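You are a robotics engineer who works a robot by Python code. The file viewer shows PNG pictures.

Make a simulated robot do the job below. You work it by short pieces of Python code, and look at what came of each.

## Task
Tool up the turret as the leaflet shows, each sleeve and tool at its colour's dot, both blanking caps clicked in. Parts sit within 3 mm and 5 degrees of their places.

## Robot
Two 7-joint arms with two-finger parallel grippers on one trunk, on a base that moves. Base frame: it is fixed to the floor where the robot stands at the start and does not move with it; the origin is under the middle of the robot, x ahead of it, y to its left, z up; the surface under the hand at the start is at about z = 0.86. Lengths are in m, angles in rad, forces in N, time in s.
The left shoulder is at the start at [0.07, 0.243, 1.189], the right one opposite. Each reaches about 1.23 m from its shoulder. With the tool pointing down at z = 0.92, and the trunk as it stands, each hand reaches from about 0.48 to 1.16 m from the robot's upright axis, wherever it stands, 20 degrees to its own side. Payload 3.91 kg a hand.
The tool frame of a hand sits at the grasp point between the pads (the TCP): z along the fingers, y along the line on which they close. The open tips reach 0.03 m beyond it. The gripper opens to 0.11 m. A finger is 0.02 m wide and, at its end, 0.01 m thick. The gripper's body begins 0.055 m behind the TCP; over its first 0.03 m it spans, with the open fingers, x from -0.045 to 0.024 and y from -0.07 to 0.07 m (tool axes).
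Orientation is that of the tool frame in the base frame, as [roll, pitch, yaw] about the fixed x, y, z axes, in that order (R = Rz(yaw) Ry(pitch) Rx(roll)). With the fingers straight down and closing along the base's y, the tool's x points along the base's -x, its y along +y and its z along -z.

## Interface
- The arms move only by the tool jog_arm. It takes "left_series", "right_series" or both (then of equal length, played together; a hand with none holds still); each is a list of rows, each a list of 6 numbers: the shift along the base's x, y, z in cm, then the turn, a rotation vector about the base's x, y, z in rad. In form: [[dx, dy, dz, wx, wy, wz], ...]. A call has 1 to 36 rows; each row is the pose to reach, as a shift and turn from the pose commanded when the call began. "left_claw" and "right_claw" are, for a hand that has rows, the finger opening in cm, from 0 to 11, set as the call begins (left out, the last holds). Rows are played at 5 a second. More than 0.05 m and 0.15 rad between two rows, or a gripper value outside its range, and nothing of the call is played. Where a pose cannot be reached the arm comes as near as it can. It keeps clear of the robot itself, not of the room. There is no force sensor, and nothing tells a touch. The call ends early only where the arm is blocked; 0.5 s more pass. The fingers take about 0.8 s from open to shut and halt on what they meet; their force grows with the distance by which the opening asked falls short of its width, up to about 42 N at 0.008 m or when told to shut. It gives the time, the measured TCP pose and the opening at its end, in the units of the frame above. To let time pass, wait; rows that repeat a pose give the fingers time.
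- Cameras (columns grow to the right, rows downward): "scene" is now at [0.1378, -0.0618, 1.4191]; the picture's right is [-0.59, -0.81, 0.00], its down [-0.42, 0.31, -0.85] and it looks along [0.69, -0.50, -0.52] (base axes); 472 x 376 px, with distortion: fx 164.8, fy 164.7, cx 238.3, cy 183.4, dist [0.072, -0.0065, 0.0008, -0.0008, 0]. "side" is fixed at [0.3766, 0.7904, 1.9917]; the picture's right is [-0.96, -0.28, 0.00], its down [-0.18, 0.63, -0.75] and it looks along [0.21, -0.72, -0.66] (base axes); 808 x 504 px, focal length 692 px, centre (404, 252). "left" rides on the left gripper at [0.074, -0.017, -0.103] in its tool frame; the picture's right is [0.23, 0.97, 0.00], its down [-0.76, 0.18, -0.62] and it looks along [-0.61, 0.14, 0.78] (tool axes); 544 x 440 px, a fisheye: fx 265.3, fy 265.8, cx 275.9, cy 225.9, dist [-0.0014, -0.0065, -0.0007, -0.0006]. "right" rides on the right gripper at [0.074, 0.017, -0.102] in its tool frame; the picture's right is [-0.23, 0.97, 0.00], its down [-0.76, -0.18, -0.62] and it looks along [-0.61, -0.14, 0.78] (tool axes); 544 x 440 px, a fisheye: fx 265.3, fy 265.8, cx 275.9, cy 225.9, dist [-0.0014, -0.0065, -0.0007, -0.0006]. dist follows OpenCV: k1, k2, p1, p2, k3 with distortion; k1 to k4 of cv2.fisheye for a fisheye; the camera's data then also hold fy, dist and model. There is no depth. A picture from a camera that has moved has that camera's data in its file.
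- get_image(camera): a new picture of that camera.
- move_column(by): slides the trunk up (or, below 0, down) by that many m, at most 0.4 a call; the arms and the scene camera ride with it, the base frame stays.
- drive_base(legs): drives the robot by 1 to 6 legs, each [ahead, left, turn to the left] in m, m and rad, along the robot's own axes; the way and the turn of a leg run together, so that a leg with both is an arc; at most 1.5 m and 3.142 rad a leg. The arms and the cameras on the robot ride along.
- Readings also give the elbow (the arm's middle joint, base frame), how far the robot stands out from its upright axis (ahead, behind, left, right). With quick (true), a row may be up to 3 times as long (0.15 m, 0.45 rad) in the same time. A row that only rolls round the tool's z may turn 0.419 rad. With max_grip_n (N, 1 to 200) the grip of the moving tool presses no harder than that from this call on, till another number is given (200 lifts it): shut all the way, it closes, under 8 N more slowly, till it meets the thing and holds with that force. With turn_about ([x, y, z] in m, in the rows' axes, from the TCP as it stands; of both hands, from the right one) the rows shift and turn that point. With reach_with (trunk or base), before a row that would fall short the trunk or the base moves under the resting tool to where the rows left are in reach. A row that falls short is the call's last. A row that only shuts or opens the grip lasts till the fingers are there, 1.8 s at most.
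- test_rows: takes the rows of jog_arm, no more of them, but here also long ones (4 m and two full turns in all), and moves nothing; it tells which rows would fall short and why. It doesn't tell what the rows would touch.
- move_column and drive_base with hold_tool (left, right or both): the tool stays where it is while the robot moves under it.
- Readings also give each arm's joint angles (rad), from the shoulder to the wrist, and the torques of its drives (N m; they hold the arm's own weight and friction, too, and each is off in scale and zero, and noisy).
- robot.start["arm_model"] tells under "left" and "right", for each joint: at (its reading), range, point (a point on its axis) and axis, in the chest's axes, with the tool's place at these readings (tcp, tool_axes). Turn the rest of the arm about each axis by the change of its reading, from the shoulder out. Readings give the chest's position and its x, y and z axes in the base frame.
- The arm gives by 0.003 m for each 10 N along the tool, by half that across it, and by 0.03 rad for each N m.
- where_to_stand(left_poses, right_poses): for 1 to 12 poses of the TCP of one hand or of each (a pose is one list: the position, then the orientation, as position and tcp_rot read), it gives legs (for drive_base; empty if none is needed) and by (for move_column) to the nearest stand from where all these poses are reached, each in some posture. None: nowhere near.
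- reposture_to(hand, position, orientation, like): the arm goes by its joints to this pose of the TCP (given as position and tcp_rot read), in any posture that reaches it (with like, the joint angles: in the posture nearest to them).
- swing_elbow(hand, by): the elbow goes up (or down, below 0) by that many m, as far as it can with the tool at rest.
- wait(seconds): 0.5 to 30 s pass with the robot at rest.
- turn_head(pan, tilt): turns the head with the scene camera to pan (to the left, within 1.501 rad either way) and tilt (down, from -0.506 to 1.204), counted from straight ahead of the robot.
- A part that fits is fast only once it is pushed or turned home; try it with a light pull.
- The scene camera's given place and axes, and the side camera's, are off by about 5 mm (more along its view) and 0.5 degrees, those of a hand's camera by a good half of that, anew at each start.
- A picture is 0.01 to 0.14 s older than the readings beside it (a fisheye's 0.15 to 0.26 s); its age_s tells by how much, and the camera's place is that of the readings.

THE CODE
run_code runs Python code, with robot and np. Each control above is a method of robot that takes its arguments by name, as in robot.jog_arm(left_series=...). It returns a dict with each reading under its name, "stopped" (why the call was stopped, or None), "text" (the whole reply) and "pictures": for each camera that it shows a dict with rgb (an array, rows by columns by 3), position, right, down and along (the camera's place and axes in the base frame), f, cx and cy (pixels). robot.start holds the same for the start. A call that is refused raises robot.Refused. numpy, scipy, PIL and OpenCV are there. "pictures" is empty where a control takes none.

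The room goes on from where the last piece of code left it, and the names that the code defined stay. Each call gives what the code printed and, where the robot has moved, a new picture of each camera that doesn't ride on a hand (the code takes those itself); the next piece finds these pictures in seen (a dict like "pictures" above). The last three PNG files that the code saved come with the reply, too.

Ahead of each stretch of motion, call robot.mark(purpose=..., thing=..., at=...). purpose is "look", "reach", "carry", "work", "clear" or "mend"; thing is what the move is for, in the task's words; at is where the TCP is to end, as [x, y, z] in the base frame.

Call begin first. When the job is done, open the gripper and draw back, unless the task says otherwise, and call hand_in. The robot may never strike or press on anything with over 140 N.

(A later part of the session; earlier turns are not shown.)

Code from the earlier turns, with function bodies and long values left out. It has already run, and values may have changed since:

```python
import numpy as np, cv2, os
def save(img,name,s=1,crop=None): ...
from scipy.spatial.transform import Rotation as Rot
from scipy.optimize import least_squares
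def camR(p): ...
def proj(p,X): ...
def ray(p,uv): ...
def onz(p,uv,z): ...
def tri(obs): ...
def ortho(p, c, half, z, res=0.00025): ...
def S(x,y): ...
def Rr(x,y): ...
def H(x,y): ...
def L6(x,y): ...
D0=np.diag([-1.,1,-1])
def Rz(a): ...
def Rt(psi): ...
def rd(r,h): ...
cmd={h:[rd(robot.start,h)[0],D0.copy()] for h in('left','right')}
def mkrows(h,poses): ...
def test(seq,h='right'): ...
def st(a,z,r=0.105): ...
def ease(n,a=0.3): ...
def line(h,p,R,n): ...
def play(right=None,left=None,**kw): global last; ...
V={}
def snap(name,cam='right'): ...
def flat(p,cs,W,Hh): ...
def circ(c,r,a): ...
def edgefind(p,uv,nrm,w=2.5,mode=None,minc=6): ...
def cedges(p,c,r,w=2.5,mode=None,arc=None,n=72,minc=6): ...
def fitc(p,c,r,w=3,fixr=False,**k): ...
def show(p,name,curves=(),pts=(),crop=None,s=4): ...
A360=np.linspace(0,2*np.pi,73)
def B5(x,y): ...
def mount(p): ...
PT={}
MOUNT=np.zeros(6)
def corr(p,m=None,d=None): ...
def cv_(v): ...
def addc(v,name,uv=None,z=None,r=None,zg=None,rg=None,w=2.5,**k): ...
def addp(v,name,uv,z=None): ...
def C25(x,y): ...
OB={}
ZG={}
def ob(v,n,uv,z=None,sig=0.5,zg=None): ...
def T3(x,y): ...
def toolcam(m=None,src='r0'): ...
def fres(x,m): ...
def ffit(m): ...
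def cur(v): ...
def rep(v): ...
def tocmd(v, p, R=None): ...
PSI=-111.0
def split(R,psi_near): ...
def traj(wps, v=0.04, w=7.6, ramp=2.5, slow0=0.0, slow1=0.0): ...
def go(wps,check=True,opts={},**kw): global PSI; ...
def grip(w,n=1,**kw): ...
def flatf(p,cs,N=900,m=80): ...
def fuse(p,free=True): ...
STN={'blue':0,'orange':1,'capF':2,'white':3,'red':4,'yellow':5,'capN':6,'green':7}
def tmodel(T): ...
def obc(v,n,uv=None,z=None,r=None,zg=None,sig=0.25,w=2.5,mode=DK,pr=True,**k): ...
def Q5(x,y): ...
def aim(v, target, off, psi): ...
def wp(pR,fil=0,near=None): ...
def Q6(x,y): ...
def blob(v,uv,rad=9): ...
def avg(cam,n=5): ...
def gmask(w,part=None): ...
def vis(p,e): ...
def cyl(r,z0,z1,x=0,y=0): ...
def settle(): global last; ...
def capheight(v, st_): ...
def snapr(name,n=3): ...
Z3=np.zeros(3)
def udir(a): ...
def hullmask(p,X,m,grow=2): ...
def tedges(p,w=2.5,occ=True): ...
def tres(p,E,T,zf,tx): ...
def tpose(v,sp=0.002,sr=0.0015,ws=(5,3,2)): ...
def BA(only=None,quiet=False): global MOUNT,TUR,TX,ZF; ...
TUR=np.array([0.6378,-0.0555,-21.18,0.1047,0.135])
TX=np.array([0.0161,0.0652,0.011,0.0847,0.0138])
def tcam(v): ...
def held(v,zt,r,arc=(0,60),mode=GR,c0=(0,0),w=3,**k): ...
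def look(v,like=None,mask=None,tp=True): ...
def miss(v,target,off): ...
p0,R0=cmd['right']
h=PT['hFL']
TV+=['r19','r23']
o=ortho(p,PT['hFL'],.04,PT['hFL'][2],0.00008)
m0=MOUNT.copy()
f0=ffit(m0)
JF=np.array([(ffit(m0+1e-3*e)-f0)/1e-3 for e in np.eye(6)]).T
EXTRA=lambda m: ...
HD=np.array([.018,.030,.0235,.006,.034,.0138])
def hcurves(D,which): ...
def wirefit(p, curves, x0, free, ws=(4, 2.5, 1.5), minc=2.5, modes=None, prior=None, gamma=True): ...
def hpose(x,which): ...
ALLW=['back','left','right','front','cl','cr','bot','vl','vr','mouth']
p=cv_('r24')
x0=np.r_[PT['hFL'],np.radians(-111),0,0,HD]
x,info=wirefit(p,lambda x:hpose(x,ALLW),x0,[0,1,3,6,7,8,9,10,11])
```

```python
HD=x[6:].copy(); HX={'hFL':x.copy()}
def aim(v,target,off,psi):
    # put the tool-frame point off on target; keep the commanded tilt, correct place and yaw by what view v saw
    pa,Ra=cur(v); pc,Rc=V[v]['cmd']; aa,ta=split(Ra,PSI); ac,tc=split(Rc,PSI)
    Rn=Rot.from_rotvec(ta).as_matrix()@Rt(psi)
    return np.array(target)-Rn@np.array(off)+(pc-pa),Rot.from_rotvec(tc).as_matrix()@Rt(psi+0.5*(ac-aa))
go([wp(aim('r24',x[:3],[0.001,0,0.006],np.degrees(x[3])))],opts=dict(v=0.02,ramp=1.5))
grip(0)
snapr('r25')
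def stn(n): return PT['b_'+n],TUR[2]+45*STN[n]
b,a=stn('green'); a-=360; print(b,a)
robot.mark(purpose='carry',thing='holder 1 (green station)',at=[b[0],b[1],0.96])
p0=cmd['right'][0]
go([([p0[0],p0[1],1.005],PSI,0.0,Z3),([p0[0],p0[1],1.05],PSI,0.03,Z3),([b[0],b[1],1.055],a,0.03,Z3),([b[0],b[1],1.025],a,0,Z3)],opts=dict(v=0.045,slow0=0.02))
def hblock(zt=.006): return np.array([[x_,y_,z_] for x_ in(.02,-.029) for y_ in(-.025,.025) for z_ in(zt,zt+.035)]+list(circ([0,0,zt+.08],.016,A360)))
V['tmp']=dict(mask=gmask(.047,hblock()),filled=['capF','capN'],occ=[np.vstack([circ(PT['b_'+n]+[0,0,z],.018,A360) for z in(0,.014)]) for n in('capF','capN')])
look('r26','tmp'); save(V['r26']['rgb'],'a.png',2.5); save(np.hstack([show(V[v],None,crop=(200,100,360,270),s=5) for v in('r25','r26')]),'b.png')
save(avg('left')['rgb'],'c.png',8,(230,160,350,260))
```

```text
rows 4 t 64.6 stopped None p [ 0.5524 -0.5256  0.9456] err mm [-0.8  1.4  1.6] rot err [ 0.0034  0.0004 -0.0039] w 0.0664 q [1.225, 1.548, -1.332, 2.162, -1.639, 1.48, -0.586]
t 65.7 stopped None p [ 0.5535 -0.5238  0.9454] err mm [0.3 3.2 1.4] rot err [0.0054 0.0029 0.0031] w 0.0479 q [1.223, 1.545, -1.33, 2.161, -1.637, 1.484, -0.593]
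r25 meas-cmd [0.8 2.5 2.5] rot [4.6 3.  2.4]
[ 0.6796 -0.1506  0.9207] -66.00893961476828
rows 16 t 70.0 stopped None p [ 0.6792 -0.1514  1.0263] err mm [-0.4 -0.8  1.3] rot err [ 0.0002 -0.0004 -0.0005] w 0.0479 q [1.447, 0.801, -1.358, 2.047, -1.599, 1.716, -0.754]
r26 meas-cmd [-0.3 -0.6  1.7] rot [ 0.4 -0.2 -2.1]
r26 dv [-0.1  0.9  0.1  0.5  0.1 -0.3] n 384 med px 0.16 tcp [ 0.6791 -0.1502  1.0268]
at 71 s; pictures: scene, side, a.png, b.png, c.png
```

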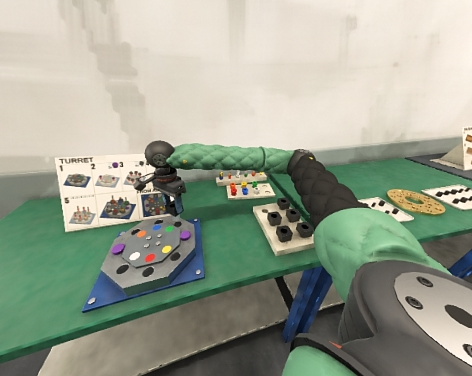

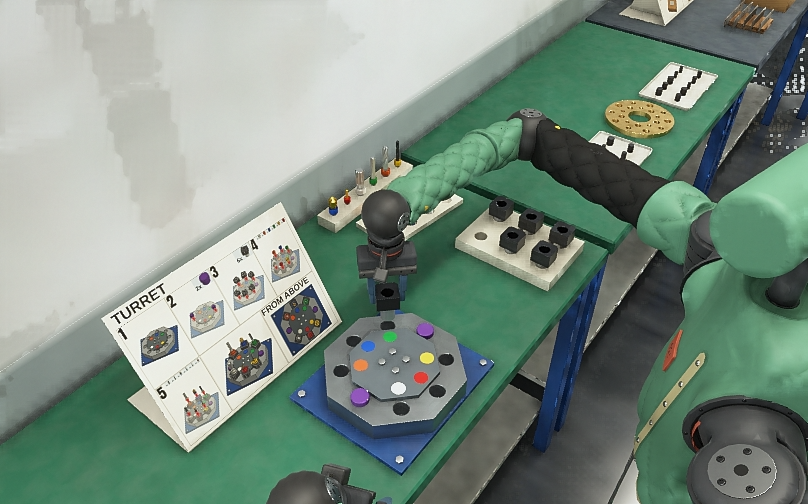

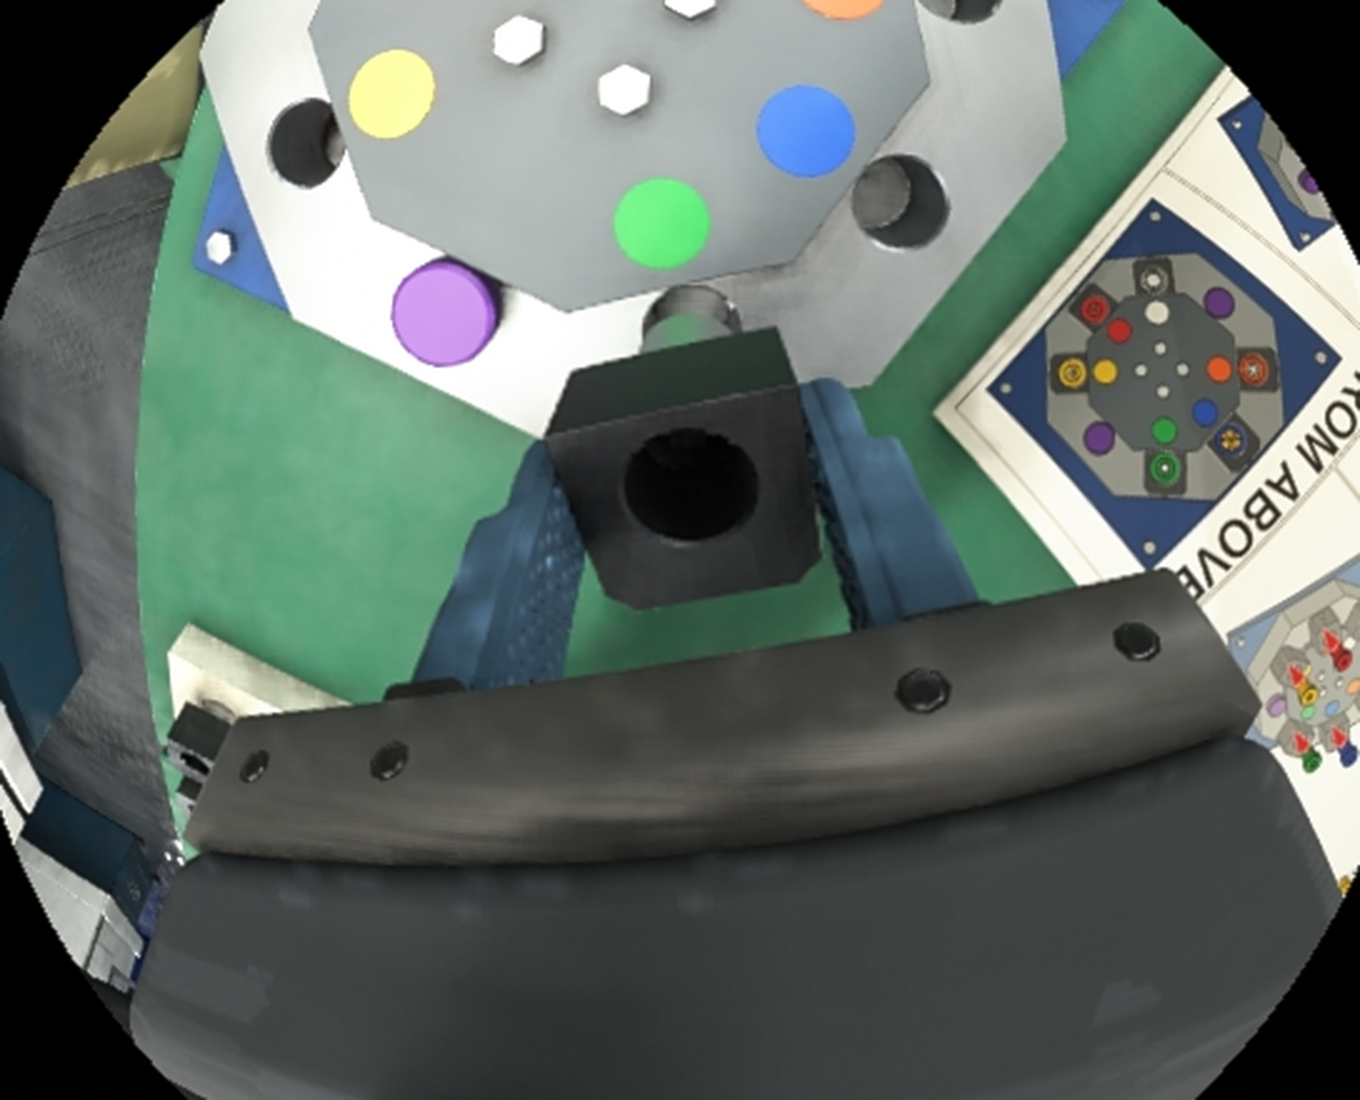

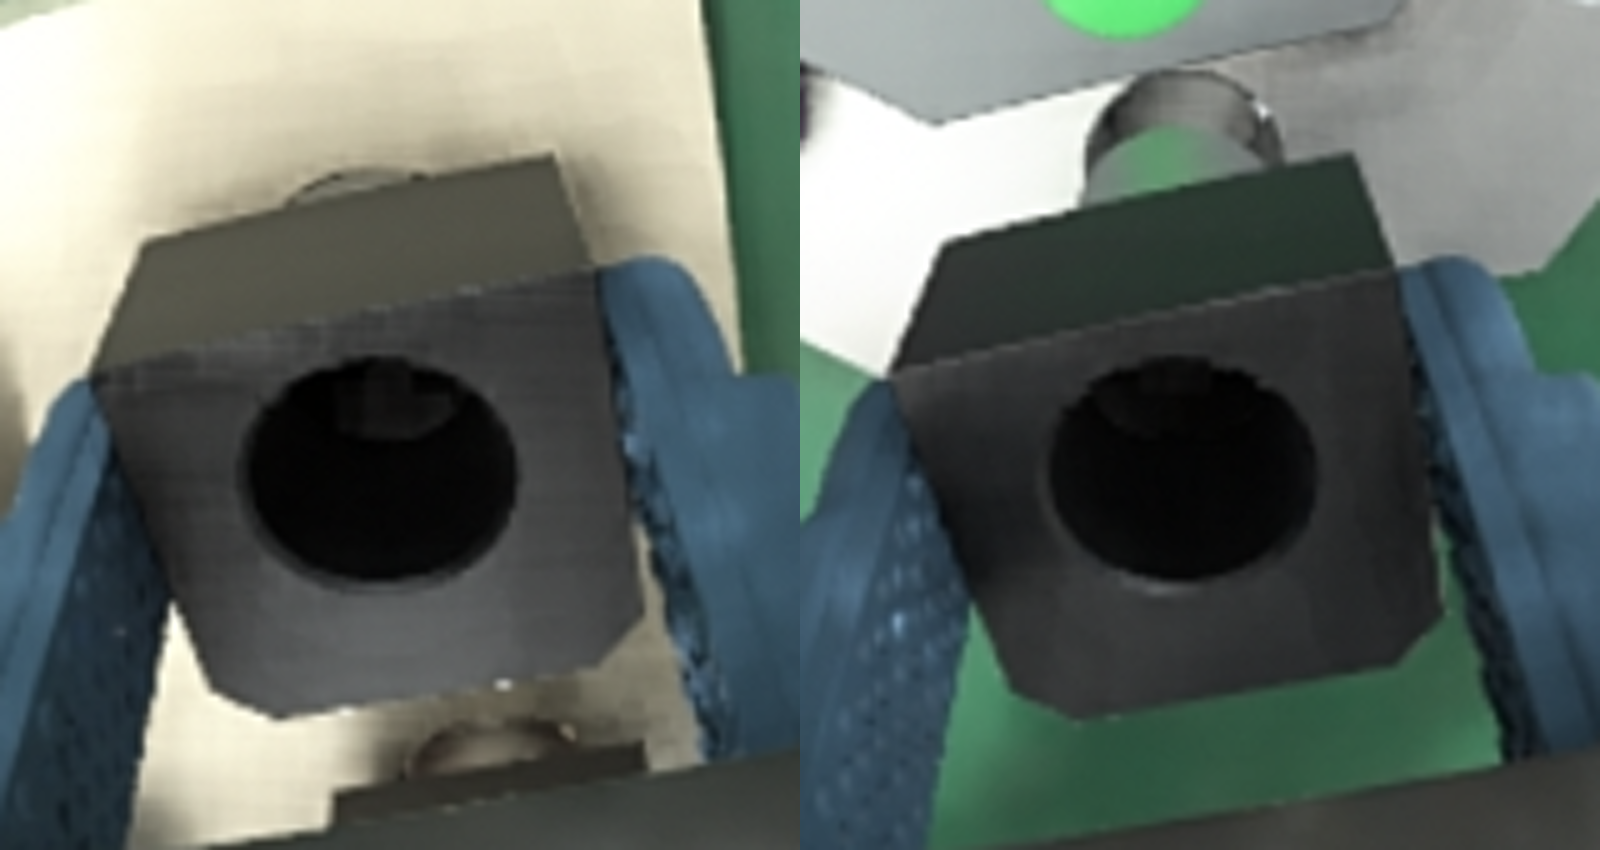

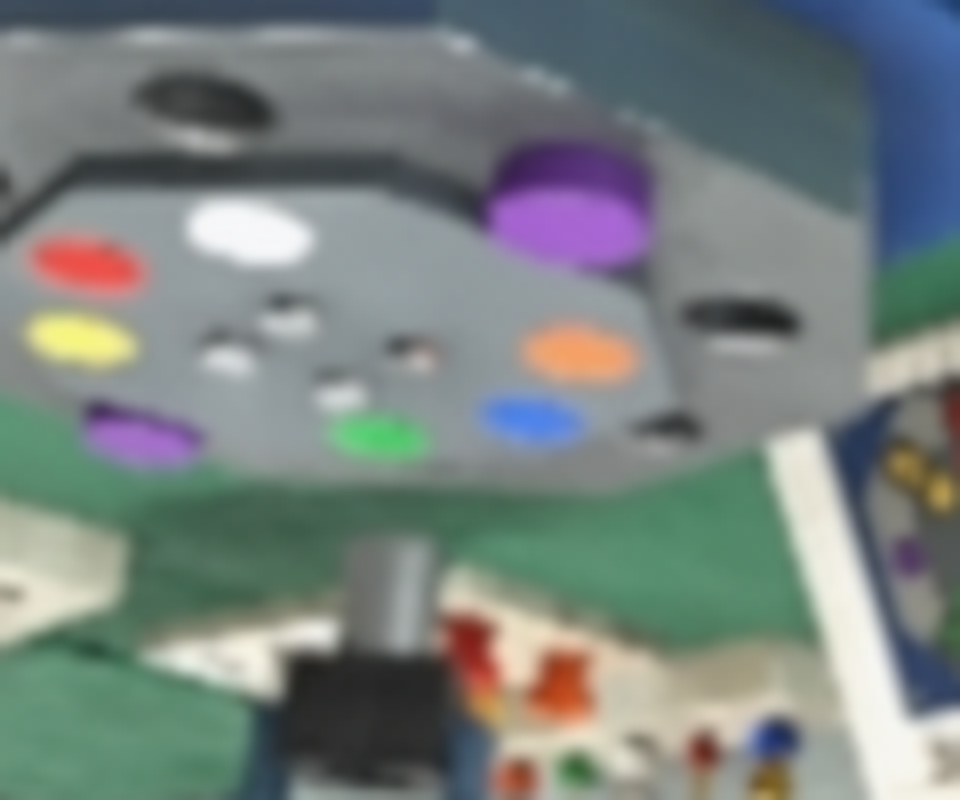

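```python
TV+=['r26']; BA(only=['r26'])
HL=0.070; RS=0.015
def hR(x): return Rot.from_rotvec([x[4],x[5],0]).as_matrix()@Rz(np.degrees(x[3]))
def hfit(v,shank=False,pri=(.003,.001,.002,.02,.01,.01),x0=None):
    q=tcam(v); q.pop('mask',None); x0=np.r_[[-0.001,0,-0.007,0,0,0] if x0 is None else x0[:6],HD]
    x,info=wirefit(q,lambda x:hpose(x,ALLW),x0,range(6),prior=pri)
    print(v,'top',np.round(D0@x[:3]*1e3,2),'yaw %.2f'%np.degrees(x[3]),'tilt',np.round(x[4:6]*1e3,1),'med %.2f'%info['med'],info['by']); return x,info,q
for v in('r25','r26'): x,info,q=hfit(v)
sh=lambda y:[circ([y[0],y[1],-y[2]],y[3],np.radians(np.linspace(180-14-50,180-14+50,40)))@hR(x).T+x[:3]]
y,i2=wirefit(q,sh,[0,0,.070,.015],[1,2],ws=(4,2,1.5)); print(y,i2['med'])
y2,i2=wirefit(q,sh,y,[1,2,3],ws=(2,1.5)); print(y2,i2['med'])
show(q,'a.png',curves=hpose(x,ALLW)+sh(y),pts=[info['e'],i2['e']],crop=(210,105,340,250),s=9)
```

```text
r26 n 0 130 rms 0.35 dv [-0.1  0.5  0.1  1.   0.2 -0.2] []
mount [ 0.43  5.91  4.43  3.31  0.11 -2.3 ] cost 461.1 dof 955 fingers [ 0.3  9.4  0.1 25.   0.6]
z {'bolt': 0.8815, 'cap': 0.8972, 'hr': 0.8943, 'ht': 0.9397, 'sl': 0.9064, 'sr': 0.8784, 'tr': 0.8942} TUR [  0.637   -0.055  -21.0169   0.1048   0.1355] ZF 0.9206 TX [16.01 66.06 10.16 85.79 14.03]
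r25 top [-0.12 -0.19  6.98] yaw -0.39 tilt [1.5 6.7] med 0.25 [(20, 0.2), (16, -0.17), (17, 0.02), (17, -0.11), (5, -0.27), (5, 0.32), (20, -0.02), (10, -0.23), (10, 0.09), (29, 0.03)]
r26 top [ 0.09 -0.15  7.03] yaw -0.44 tilt [-1.2 -0.9] med 0.20 [(20, -0.23), (14, -0.55), (19, 0.32), (20, -0.12), (5, 0.12), (5, 0.16), (20, 0.02), (10, 0.07), (10, 0.19), (23, -0.28)]
[0.     0.     0.0698 0.015 ] 0.09590253123341054
[0.     0.     0.0685 0.0153] 0.05903824122914725
at 71 s; pictures: a.png
```

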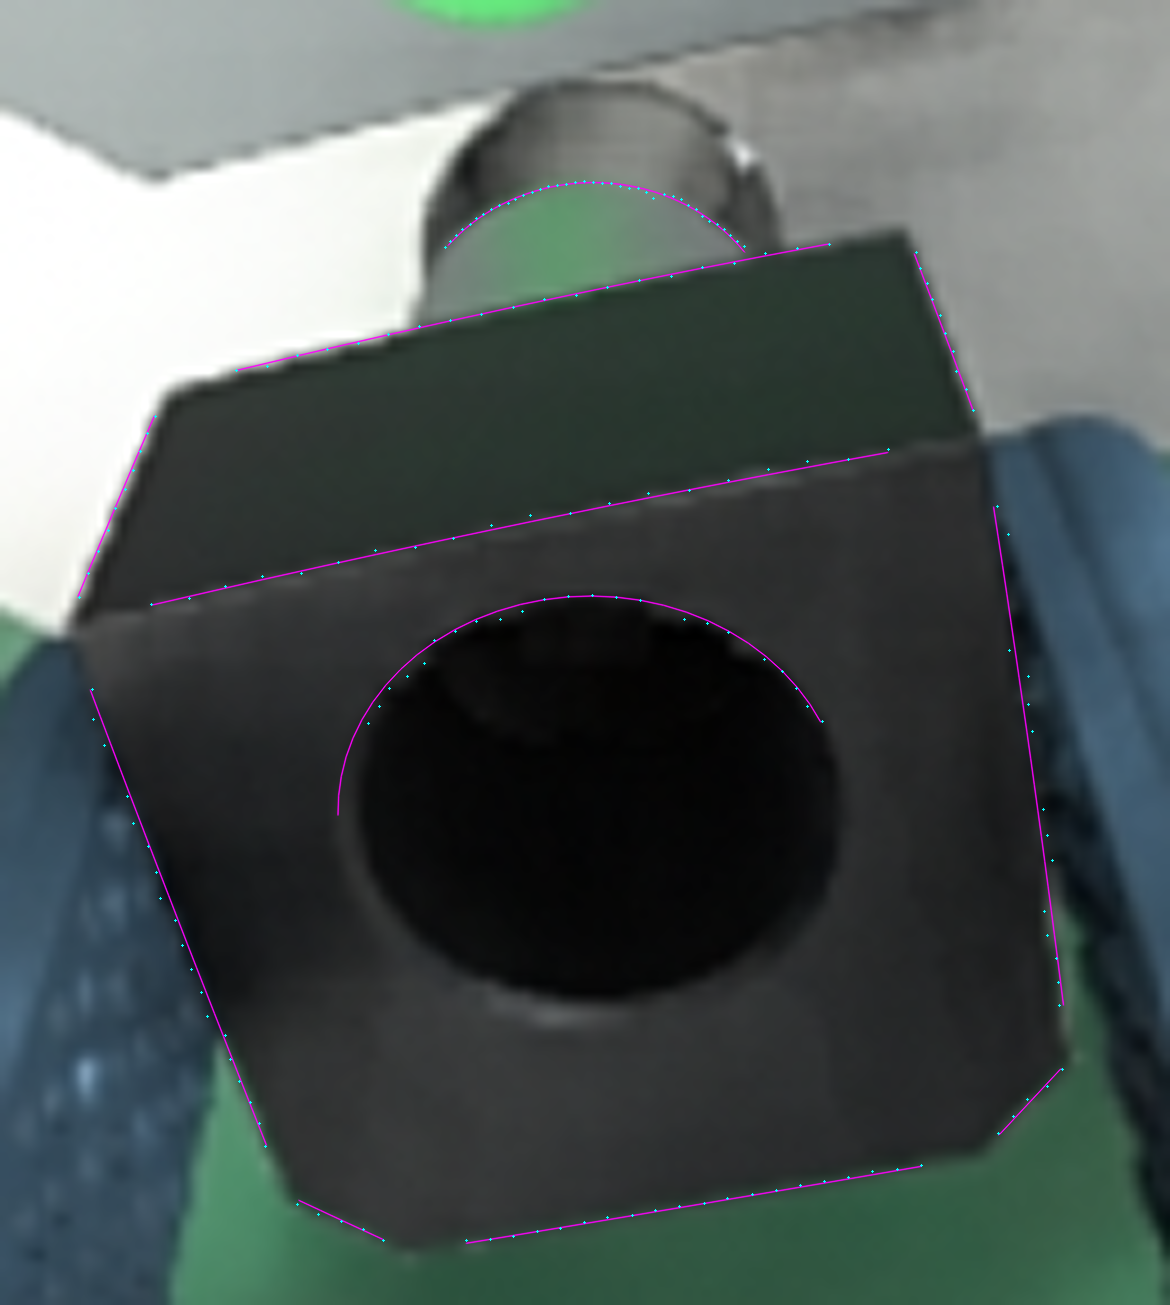

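```python
def hpose2(x):
    return hpose(x,ALLW)+[circ([0,0,-HL],RS,np.radians(np.linspace(166-48,166+48,40)))@hR(x).T+x[:3]]
def hfit(v,x0=None,pri=(.003,.001,.002,.02,.008,.008)):
    q=tcam(v); q.pop('mask',None); x0=np.r_[[-0.000,0,-0.007,0,0,0] if x0 is None else x0[:6],HD]
    x,info=wirefit(q,hpose2,x0,range(6),prior=pri); end=D0@(x[:3]+hR(x)@[0,0,-HL])
    print(v,'top',np.round(D0@x[:3]*1e3,2),'end',np.round(end*1e3,2),'yaw %.2f'%np.degrees(x[3]),'tilt',np.round(x[4:6]*1e3,1),'med %.2f'%info['med'],[b_[1] for b_ in info['by']]); return x,end,np.degrees(x[3])
def miss(v,target,off):
    pa,Ra=cur(v); d=pa+Ra@np.array(off)-target; a,t=split(Ra,PSI); print(v,'part - target, mm',np.round(d*1e3,2),'tilt mrad',np.round(t[:2]*1e3,1),'psi %.2f'%a); return d
x,end,yw=hfit('r26'); b,a=stn('green'); a-=360
go([wp(aim('r26',b+[0,0,.003],end,a-yw))],opts=dict(v=0.012,ramp=1.5))
look('r27','r26'); x,end,yw=hfit('r27',x); d=miss('r27',b,end); print('want psi',a-yw)
show(cv_('r27'),'a.png',curves=[circ(b,TX[0],A360)],crop=(215,95,335,205),s=9)
```

```text
r26 top [ 0.1  -0.16  7.05] end [-0.03 -0.21 77.05] yaw -0.42 tilt [-0.7 -1.7] med 0.17 [-0.19, -0.58, 0.31, -0.13, 0.12, 0.15, 0.0, 0.08, 0.19, -0.21, 0.01]
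rows 4 t 71.7 stopped None p [ 0.6807 -0.1505  0.9996] err mm [0.4 0.3 0.6] rot err [-0.0002  0.0005 -0.0009] w 0.0479 q [1.417, 0.801, -1.374, 2.044, -1.634, 1.691, -0.768]
r27 meas-cmd [0.3 0.2 1.6] rot [ 0.   1.5 -0.6]
r27 dv [-0.1  0.3  0.3  0.1  0.3 -0.9] n 338 med px 0.13 tcp [ 0.6804 -0.1503  1.0008]
r27 top [ 0.07 -0.17  7.04] end [ 0.18 -0.37 77.04] yaw -0.48 tilt [-2.8  1.5] med 0.21 [-0.23, 0.04, 0.17, -0.07, -0.0, 0.14, 0.11, 0.13, 0.24, -0.2, 0.08]
r27 part - target, mm [0.25 0.43 3.12] tilt mrad [0.2 1.8] psi -65.61
want psi -65.53362811813297
at 72 s; pictures: scene, side, a.png
```

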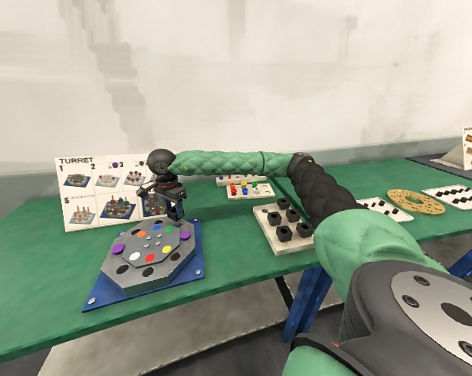

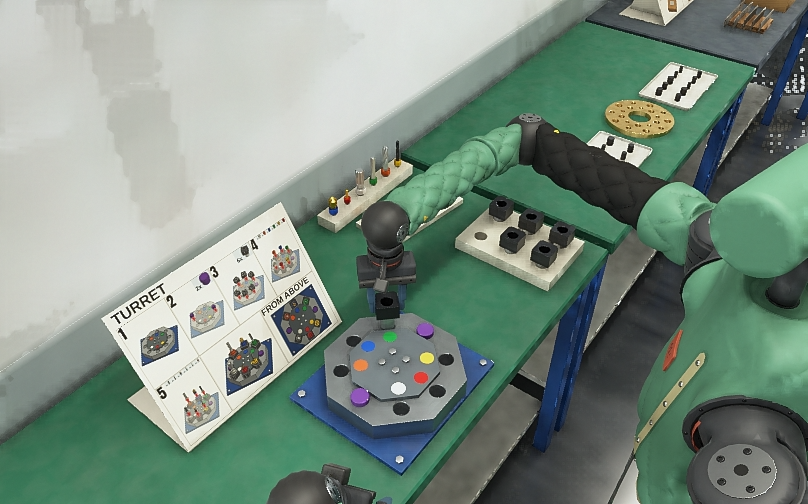

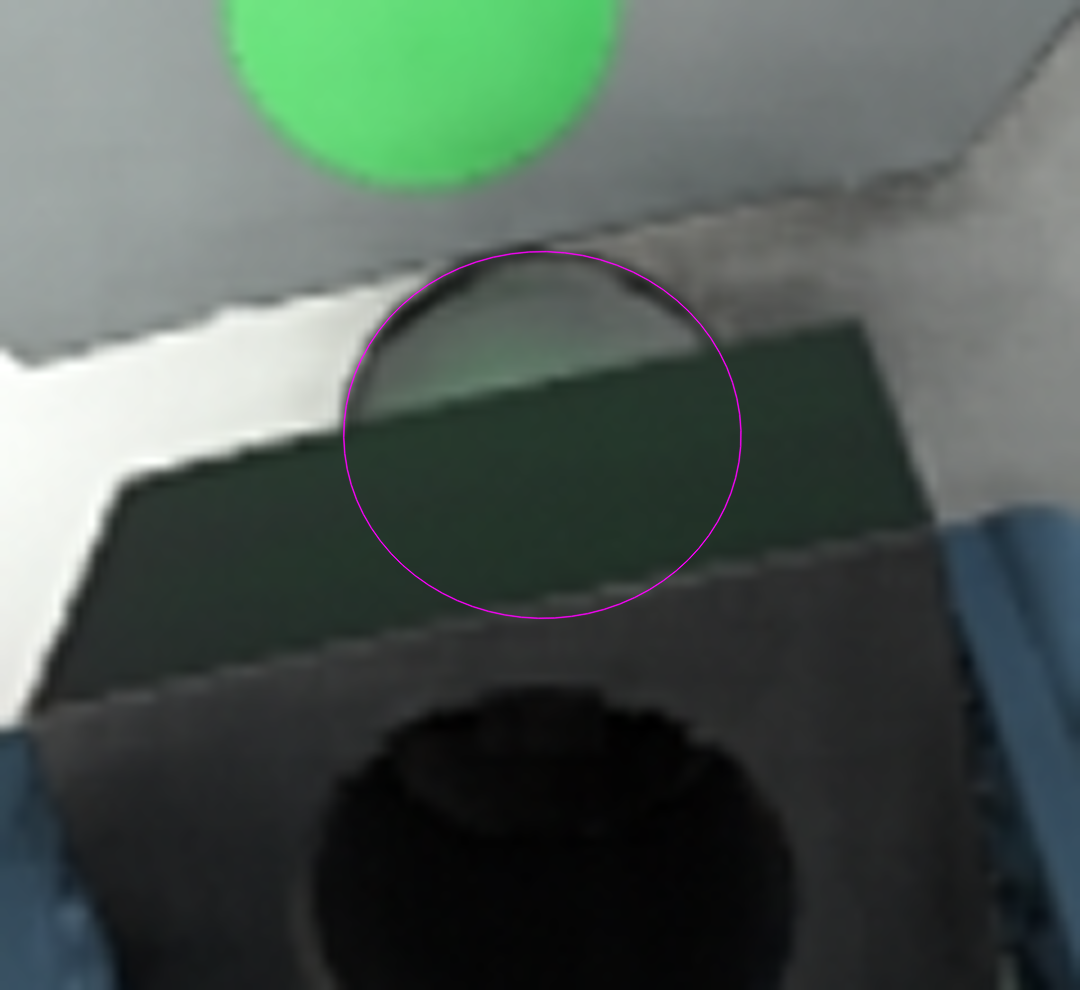

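```python
def down(dzs,d=(0,0,0),**kw):
    p0,R0=cmd['right']; r=play(right=[(p0+np.array(d)+[0,0,-z],R0) for z in dzs],**kw); return r['right_position'][2]-cmd['right'][0][2]
def hinsert(v,d):
    ez=down([.0015,.005,.009],[-d[0],-d[1],0])
    if ez>0.0035: print('BLOCKED'); return False
    rest=d[2]+.036-.009+.003
    ez=down([.007,.015,.022,rest-.003,rest]); return ez
print(hinsert('r27',d))
look('r28','r26'); miss('r28',b,D0@(x[:3]+hR(x)@[0,0,-.034]))
save(V['r28']['rgb'],'a.png',5,(170,70,400,270))
```

```text
t 73.7 stopped None p [ 0.6805 -0.1509  0.9923] err mm [0.4 0.3 2.3] rot err [-0.003  -0.0007 -0.0009] w 0.0479 q [1.408, 0.803, -1.381, 2.046, -1.646, 1.686, -0.768]
t 75.1 stopped None p [ 0.6785 -0.1495  0.9598] err mm [-1.6  1.7  3. ] rot err [-0.0002  0.0028 -0.0019] w 0.0479 q [1.37, 0.805, -1.4, 2.04, -1.689, 1.655, -0.777]
0.0029696731653914288
r28 meas-cmd [-1.3  0.2  3.9] rot [-0.4  1.3 -1.6]
r28 dv [ 1.3 -0.2 -0.4 -0.   0.5 -0.5] n 257 med px 0.17 tcp [ 0.6799 -0.1512  0.9604]
r28 part - target, mm [-0.09 -0.5  -1.3 ] tilt mrad [-0.4  1.9] psi -65.65
at 76 s; pictures: scene, side, a.png
```

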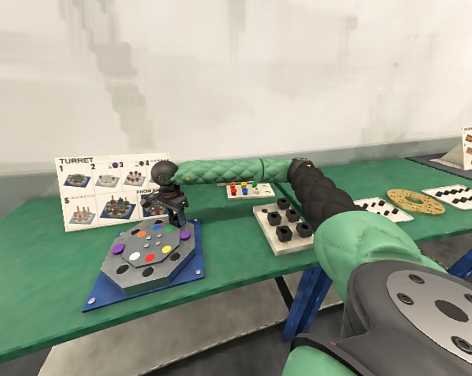

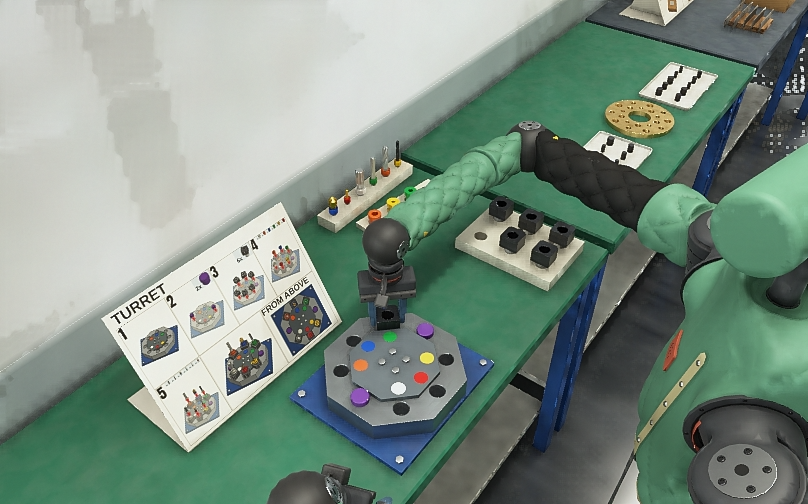

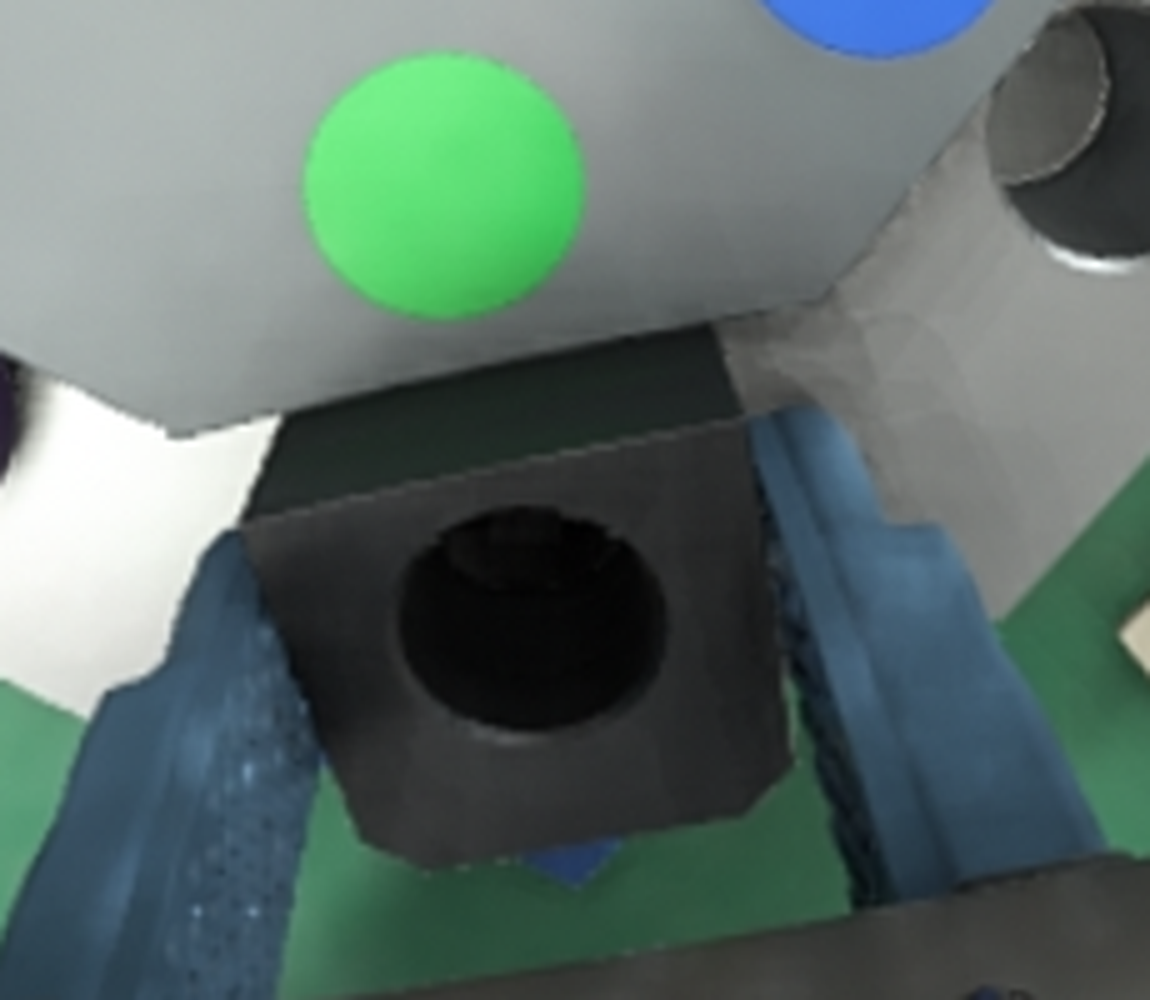

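```python
def standing(n,h=.034):
    b,a=stn(n); R=Rz(a); return np.array([b+R@[x_,y_,z_] for x_ in(-.018,.028) for y_ in(-.024,.024) for z_ in(0,h)])
FILLED=['capF','capN','green']; OCCL=list(V['tmp']['occ'])+[standing('green')]
ex=(PT['hML']-PT['hFL']+PT['hMR']-PT['hFR'])/2; HP={n:PT[n].copy() for n in('hFR','hML','hMR','hNL')}; HP['hNR']=PT['hMR']+ex; HP['hNL']=PT['hML']+ex; print(HP)
VN=[28]
def nv(): VN[0]+=1; return 'r%d'%VN[0]
def release(w,up=.002):
    p0,R0=cmd['right']; play(right=[(p0+[0,0,up],R0)]*2,right_claw=w,max_grip_n=200)
def hreach(n,label,via=None):
    h=HP[n]; robot.mark(purpose='reach',thing=label,at=[h[0],h[1],0.946])
    p0=cmd['right'][0]; W=[([p0[0],p0[1],1.012],PSI,0.022,Z3)]
    if via is not None: W.append(([via[0],via[1],1.015],(PSI-111)/2,0.09,Z3))
    go(W+[([h[0]+.0007,h[1]-.0005,1.012],-111,0.03,Z3),([h[0]+.0007,h[1]-.0005,0.982],-111,0,Z3)],opts=dict(v=0.045))
    v=nv(); look(v,tp=False); p=cv_(v); p['mask']=gmask(.066)
    x,info=wirefit(p,lambda x:hpose(x,ALLW),np.r_[h,np.radians(-111),0,0,HD],[0,1,3],ws=(6,4,2.5,1.5))
    x,info=wirefit(p,lambda x:hpose(x,ALLW),x,[0,1,2,3],ws=(2,1.5),prior=[.003,.003,.001,.05])
    print(n,x[:3],'yaw %.2f'%np.degrees(x[3]),'med %.2f'%info['med'],info['by'])
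    show(p,'a.png',curves=hpose(x,ALLW),crop=(130,60,430,270),s=3); return v,x
robot.mark(purpose='clear',thing='holder 1',at=[0.68,-0.151,1.01])
release(6.6)
v,x=hreach('hML','holder 2')
```

```text
{'hFR': array([ 0.5208, -0.6088,  0.9397]), 'hML': array([ 0.473 , -0.4944,  0.9398]), 'hMR': array([ 0.4415, -0.5781,  0.9398]), 'hNL': array([ 0.3934, -0.4639,  0.9398]), 'hNR': array([ 0.362 , -0.5476,  0.9398])}
t 76.2 stopped None p [ 0.6805 -0.1481  0.96  ] err mm [0.4 3.1 1.2] rot err [-0.0002  0.0028 -0.0019] w 0.066 q [1.372, 0.803, -1.398, 2.04, -1.688, 1.655, -0.777]
rows 13 t 79.8 stopped None p [ 0.4731 -0.4942  0.9835] err mm [-0.6  0.7  1.5] rot err [ 0.0007 -0.0009  0.0017] w 0.066 q [1.262, 1.662, -1.309, 2.353, -1.588, 1.515, -0.51]
r29 meas-cmd [-0.3 -0.1  2.1] rot [-0.1 -0.8  2.1]
hML [ 0.4736 -0.4947  0.9398] yaw -110.77 med 0.14 [(19, -0.28), (20, -0.03), (20, 0.06), (19, -0.03), (5, -0.15), (5, -0.12), (17, -0.12), (10, -0.15), (10, 0.06), (30, -0.14)]
at 80 s; pictures: scene, side, a.png
```

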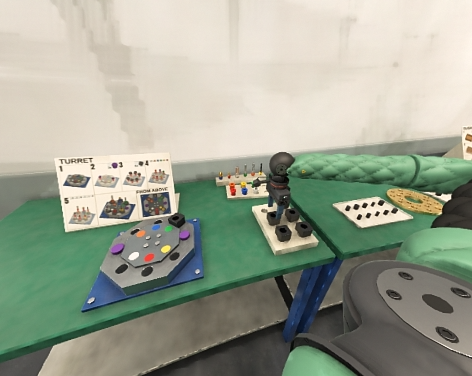

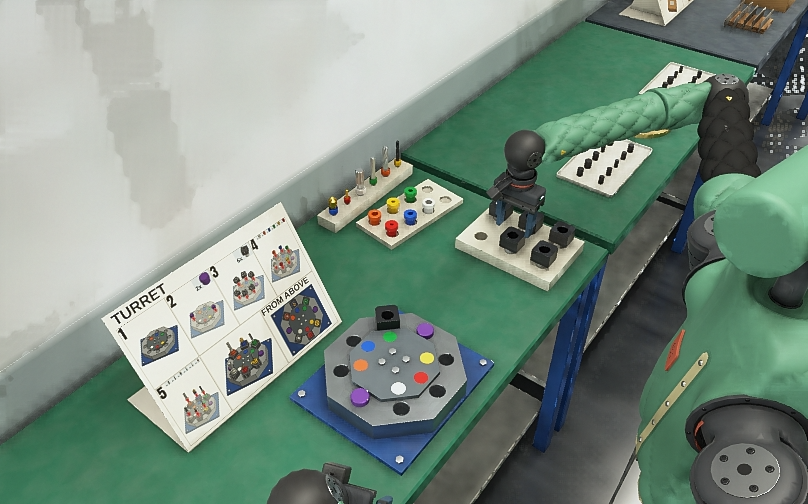

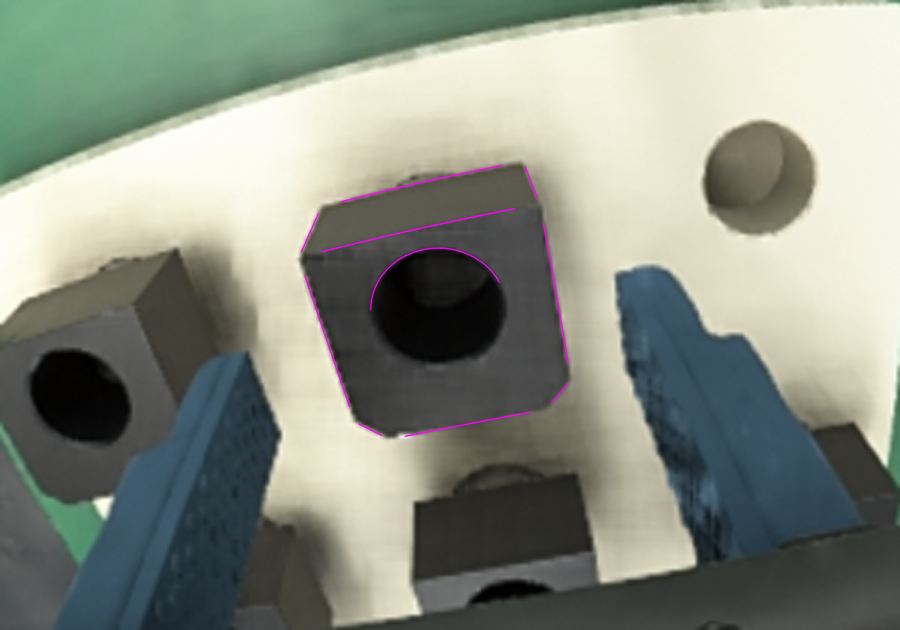

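```python
PSIST={'blue':-21,'orange':24,'green':-66,'yellow':-156,'red':-201,'white':-246}
def hcarry(v,x,sn,label,via=None):
    go([wp(aim(v,x[:3],[0.0005,0,0.0065],np.degrees(x[3])))],opts=dict(v=0.02,ramp=1.5))
    r=grip(0); assert 0.046<r['right_width']<0.0495
    b=PT['b_'+sn]; a=PSIST[sn]+0.4
    robot.mark(purpose='carry',thing='%s (%s station)'%(label,sn),at=[b[0],b[1],0.961])
    p0=cmd['right'][0]; W=[([p0[0],p0[1],1.005],PSI,0.0,Z3),([p0[0],p0[1],1.055],PSI,0.03,Z3)]
    if via is not None: W.append(([via[0],via[1],1.06],PSI+(a-PSI)*via[2],0.09,Z3))
    go(W+[([b[0],b[1]-.0003,1.06],a,0.028,Z3),([b[0],b[1]-.0003,1.0025],a,0,Z3)],opts=dict(v=0.045,slow0=0.02,slow1=0.005))
    return hcheck(sn)
def hcheck(sn,x0=None):
    b=PT['b_'+sn]; V['tmp']=dict(mask=gmask(.047,hblock()),filled=list(FILLED),occ=list(OCCL))
    v=nv(); look(v,'tmp'); x,end,yw=hfit(v,x0); d=miss(v,b,end); dpsi=split(cur(v)[1],PSI)[0]+yw-(PSIST[sn]+TUR[2]+21); print('yaw off %.2f'%dpsi)
    show(cv_(v),'a.png',curves=[circ(b,TX[0],A360)],pts=[e for _,_,e in V[v]['E']],crop=(40,0,500,260),s=3); return v,x,d,dpsi
v,x,d,dpsi=hcarry(v,x,'yellow','holder 2',via=(0.535,-0.30,0.5))
```

```text
rows 4 t 81.5 stopped None p [ 0.4738 -0.4916  0.946 ] err mm [0.1 3.5 1.7] rot err [ 0.0007 -0.0009 -0.0013] w 0.066 q [1.21, 1.653, -1.346, 2.347, -1.649, 1.45, -0.503]
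t 82.6 stopped None p [ 0.4742 -0.4931  0.9448] err mm [0.5 2.  0.5] rot err [-0.      0.0028 -0.0023] w 0.048 q [1.21, 1.653, -1.346, 2.346, -1.648, 1.452, -0.504]
rows 18 t 87.3 stopped None p [ 0.5408 -0.096   1.0031] err mm [-0.5  1.9  0.6] rot err [-0.0014  0.0016  0.0041] w 0.048 q [1.428, 0.77, -1.393, 2.323, -1.6, 1.695, 1.114]
r30 meas-cmd [-0.8  1.   1.6] rot [-0.2  2.   3.5]
r30 dv [ 1.  -0.8 -0.1 -0.2 -0.4  0.5] n 316 med px 0.15 tcp [ 0.5415 -0.0977  1.004 ]
r30 top [-0.36 -0.11  6.21] end [-0.3  -0.08 76.21] yaw -0.06 tilt [0.3 0.9] med 0.24 [-0.37, -0.33, 0.07, -0.32, -0.13, 0.38, -0.12, -0.1, 0.3, -0.19, -0.02]
r30 part - target, mm [-0.24 -0.21  7.15] tilt mrad [-0.5  1.6] psi -155.37
yaw off 0.59
at 88 s; pictures: scene, side, a.png
```

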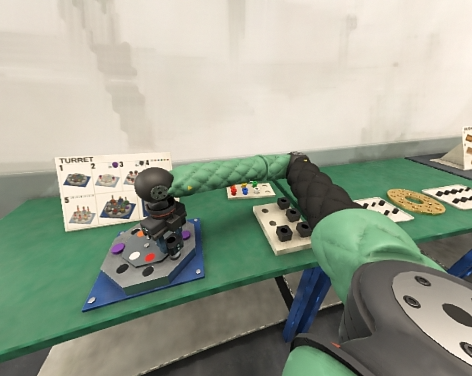

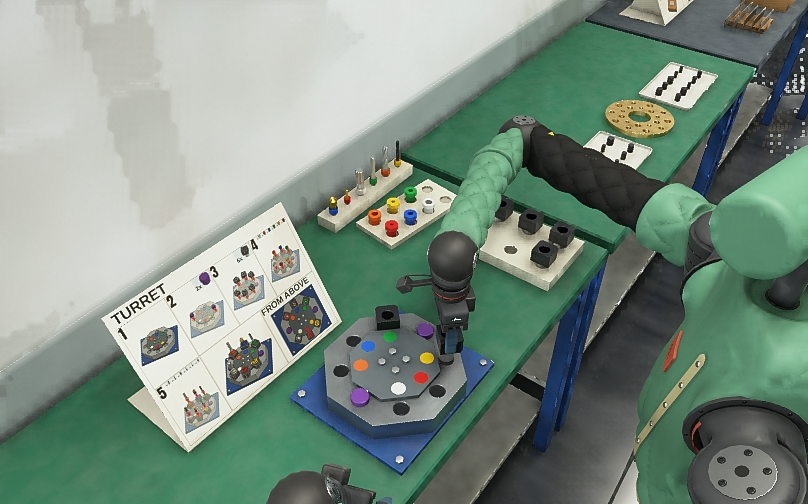

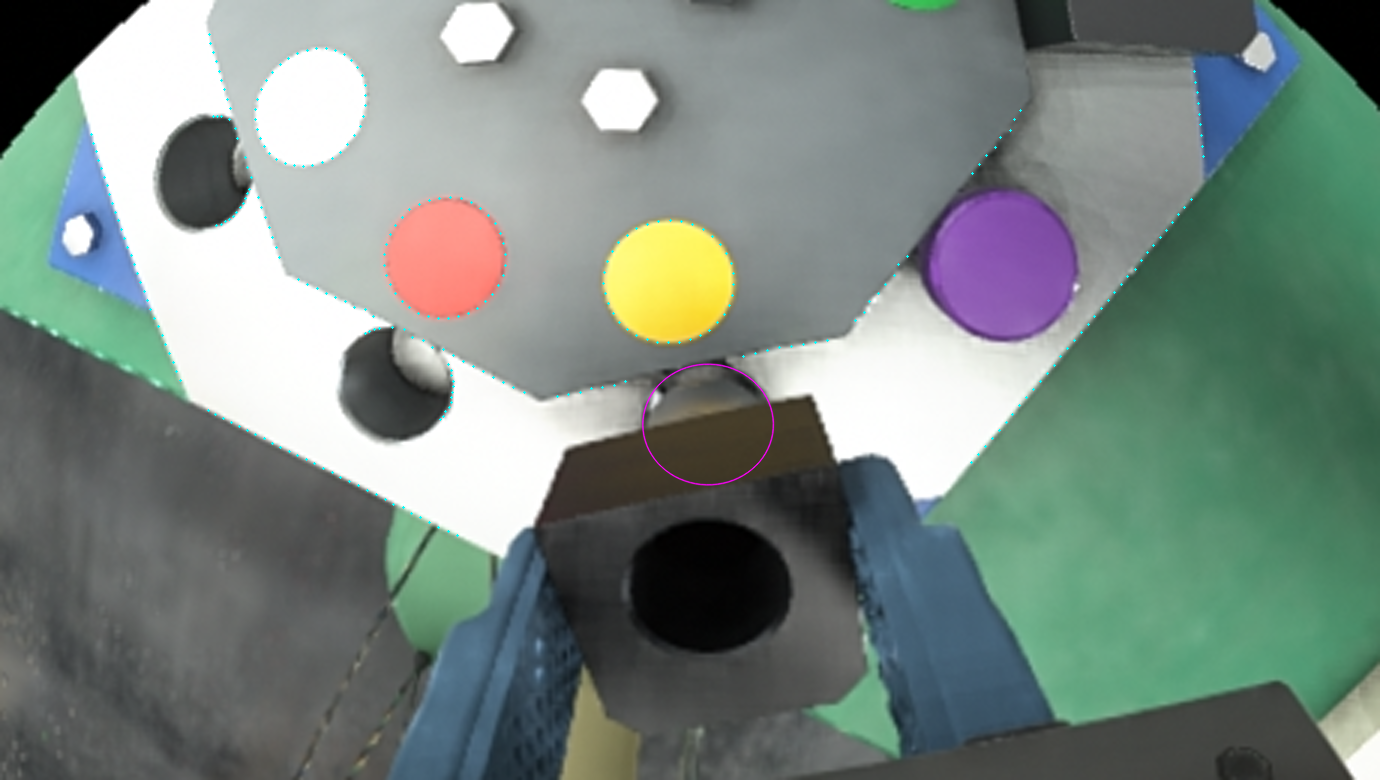

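```python
def hinsert(v,x,d,dpsi,sn):
    global PSI
    p0,R0=cmd['right']; R1=Rz(-dpsi*0.8)@R0; dd=np.array([-d[0],-d[1],0]); g=d[2]
    r=play(right=[(p0+dd+[0,0,-z],R1) for z in(max(g-.003,.001),g+.001,g+.006)]); PSI=split(R1,PSI)[0]
    ez=r['right_position'][2]-cmd['right'][0][2]
    if ez>0.004: print('BLOCKED'); return False
    ez=down([.007,.016,.025,.031,.034])
    v2=nv(); look(v2,v); d2=miss(v2,PT['b_'+sn],D0@(x[:3]+hR(x)@[0,0,-.034]))
    save(V[v2]['rgb'],'a.png',3,(130,40,430,270))
    ok=d2[2]<0.001
    if ok: FILLED.append(sn); OCCL.append(standing(sn)); TV.append(v)
    return ok
print(hinsert(v,x,d,dpsi,'yellow'))
for n in('hNL','hNR'):
    h=HP[n]; p0=cmd['right'][0]
    test([([p0[0],p0[1],1.012],Rt(PSI)),([0.52,-0.35,1.012],Rt(-130)),([h[0],h[1],1.012],Rt(-111)),([h[0],h[1],0.944],Rt(-111)),([h[0],h[1],1.06],Rt(-111))])
```

```text
t 88.8 stopped None p [ 0.5409 -0.0954  0.9905] err mm [-0.6  2.2  1.1] rot err [-0.0006  0.0052  0.0043] w 0.048 q [1.41, 0.77, -1.405, 2.321, -1.623, 1.688, 1.119]
t 90.0 stopped None p [ 0.5399 -0.0965  0.9591] err mm [-1.6  1.1  3.7] rot err [-0.0005 -0.0002  0.0033] w 0.048 q [1.37, 0.771, -1.435, 2.321, -1.688, 1.665, 1.114]
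r31 meas-cmd [-1.3  0.4  4.5] rot [0.4 0.6 2.9]
r31 dv [ 0.7 -0.2  0.2 -0.4  0.3 -0.2] n 262 med px 0.12 tcp [ 0.5409 -0.0975  0.96  ]
r31 part - target, mm [-0.75  0.03 -0.79] tilt mrad [-0.   0.9] psi -155.91
True
right hand would fall short: row 3, 4, 5 (row 3: joint 4 at its end (1 is at the shoulder); short by 0.011 m and 0.017 rad; another posture of the arm reaches the last pose; with reach_with the robot looks for a place from which the rows are in reach)
every row is in reach
at 91 s; pictures: scene, side, a.png
```

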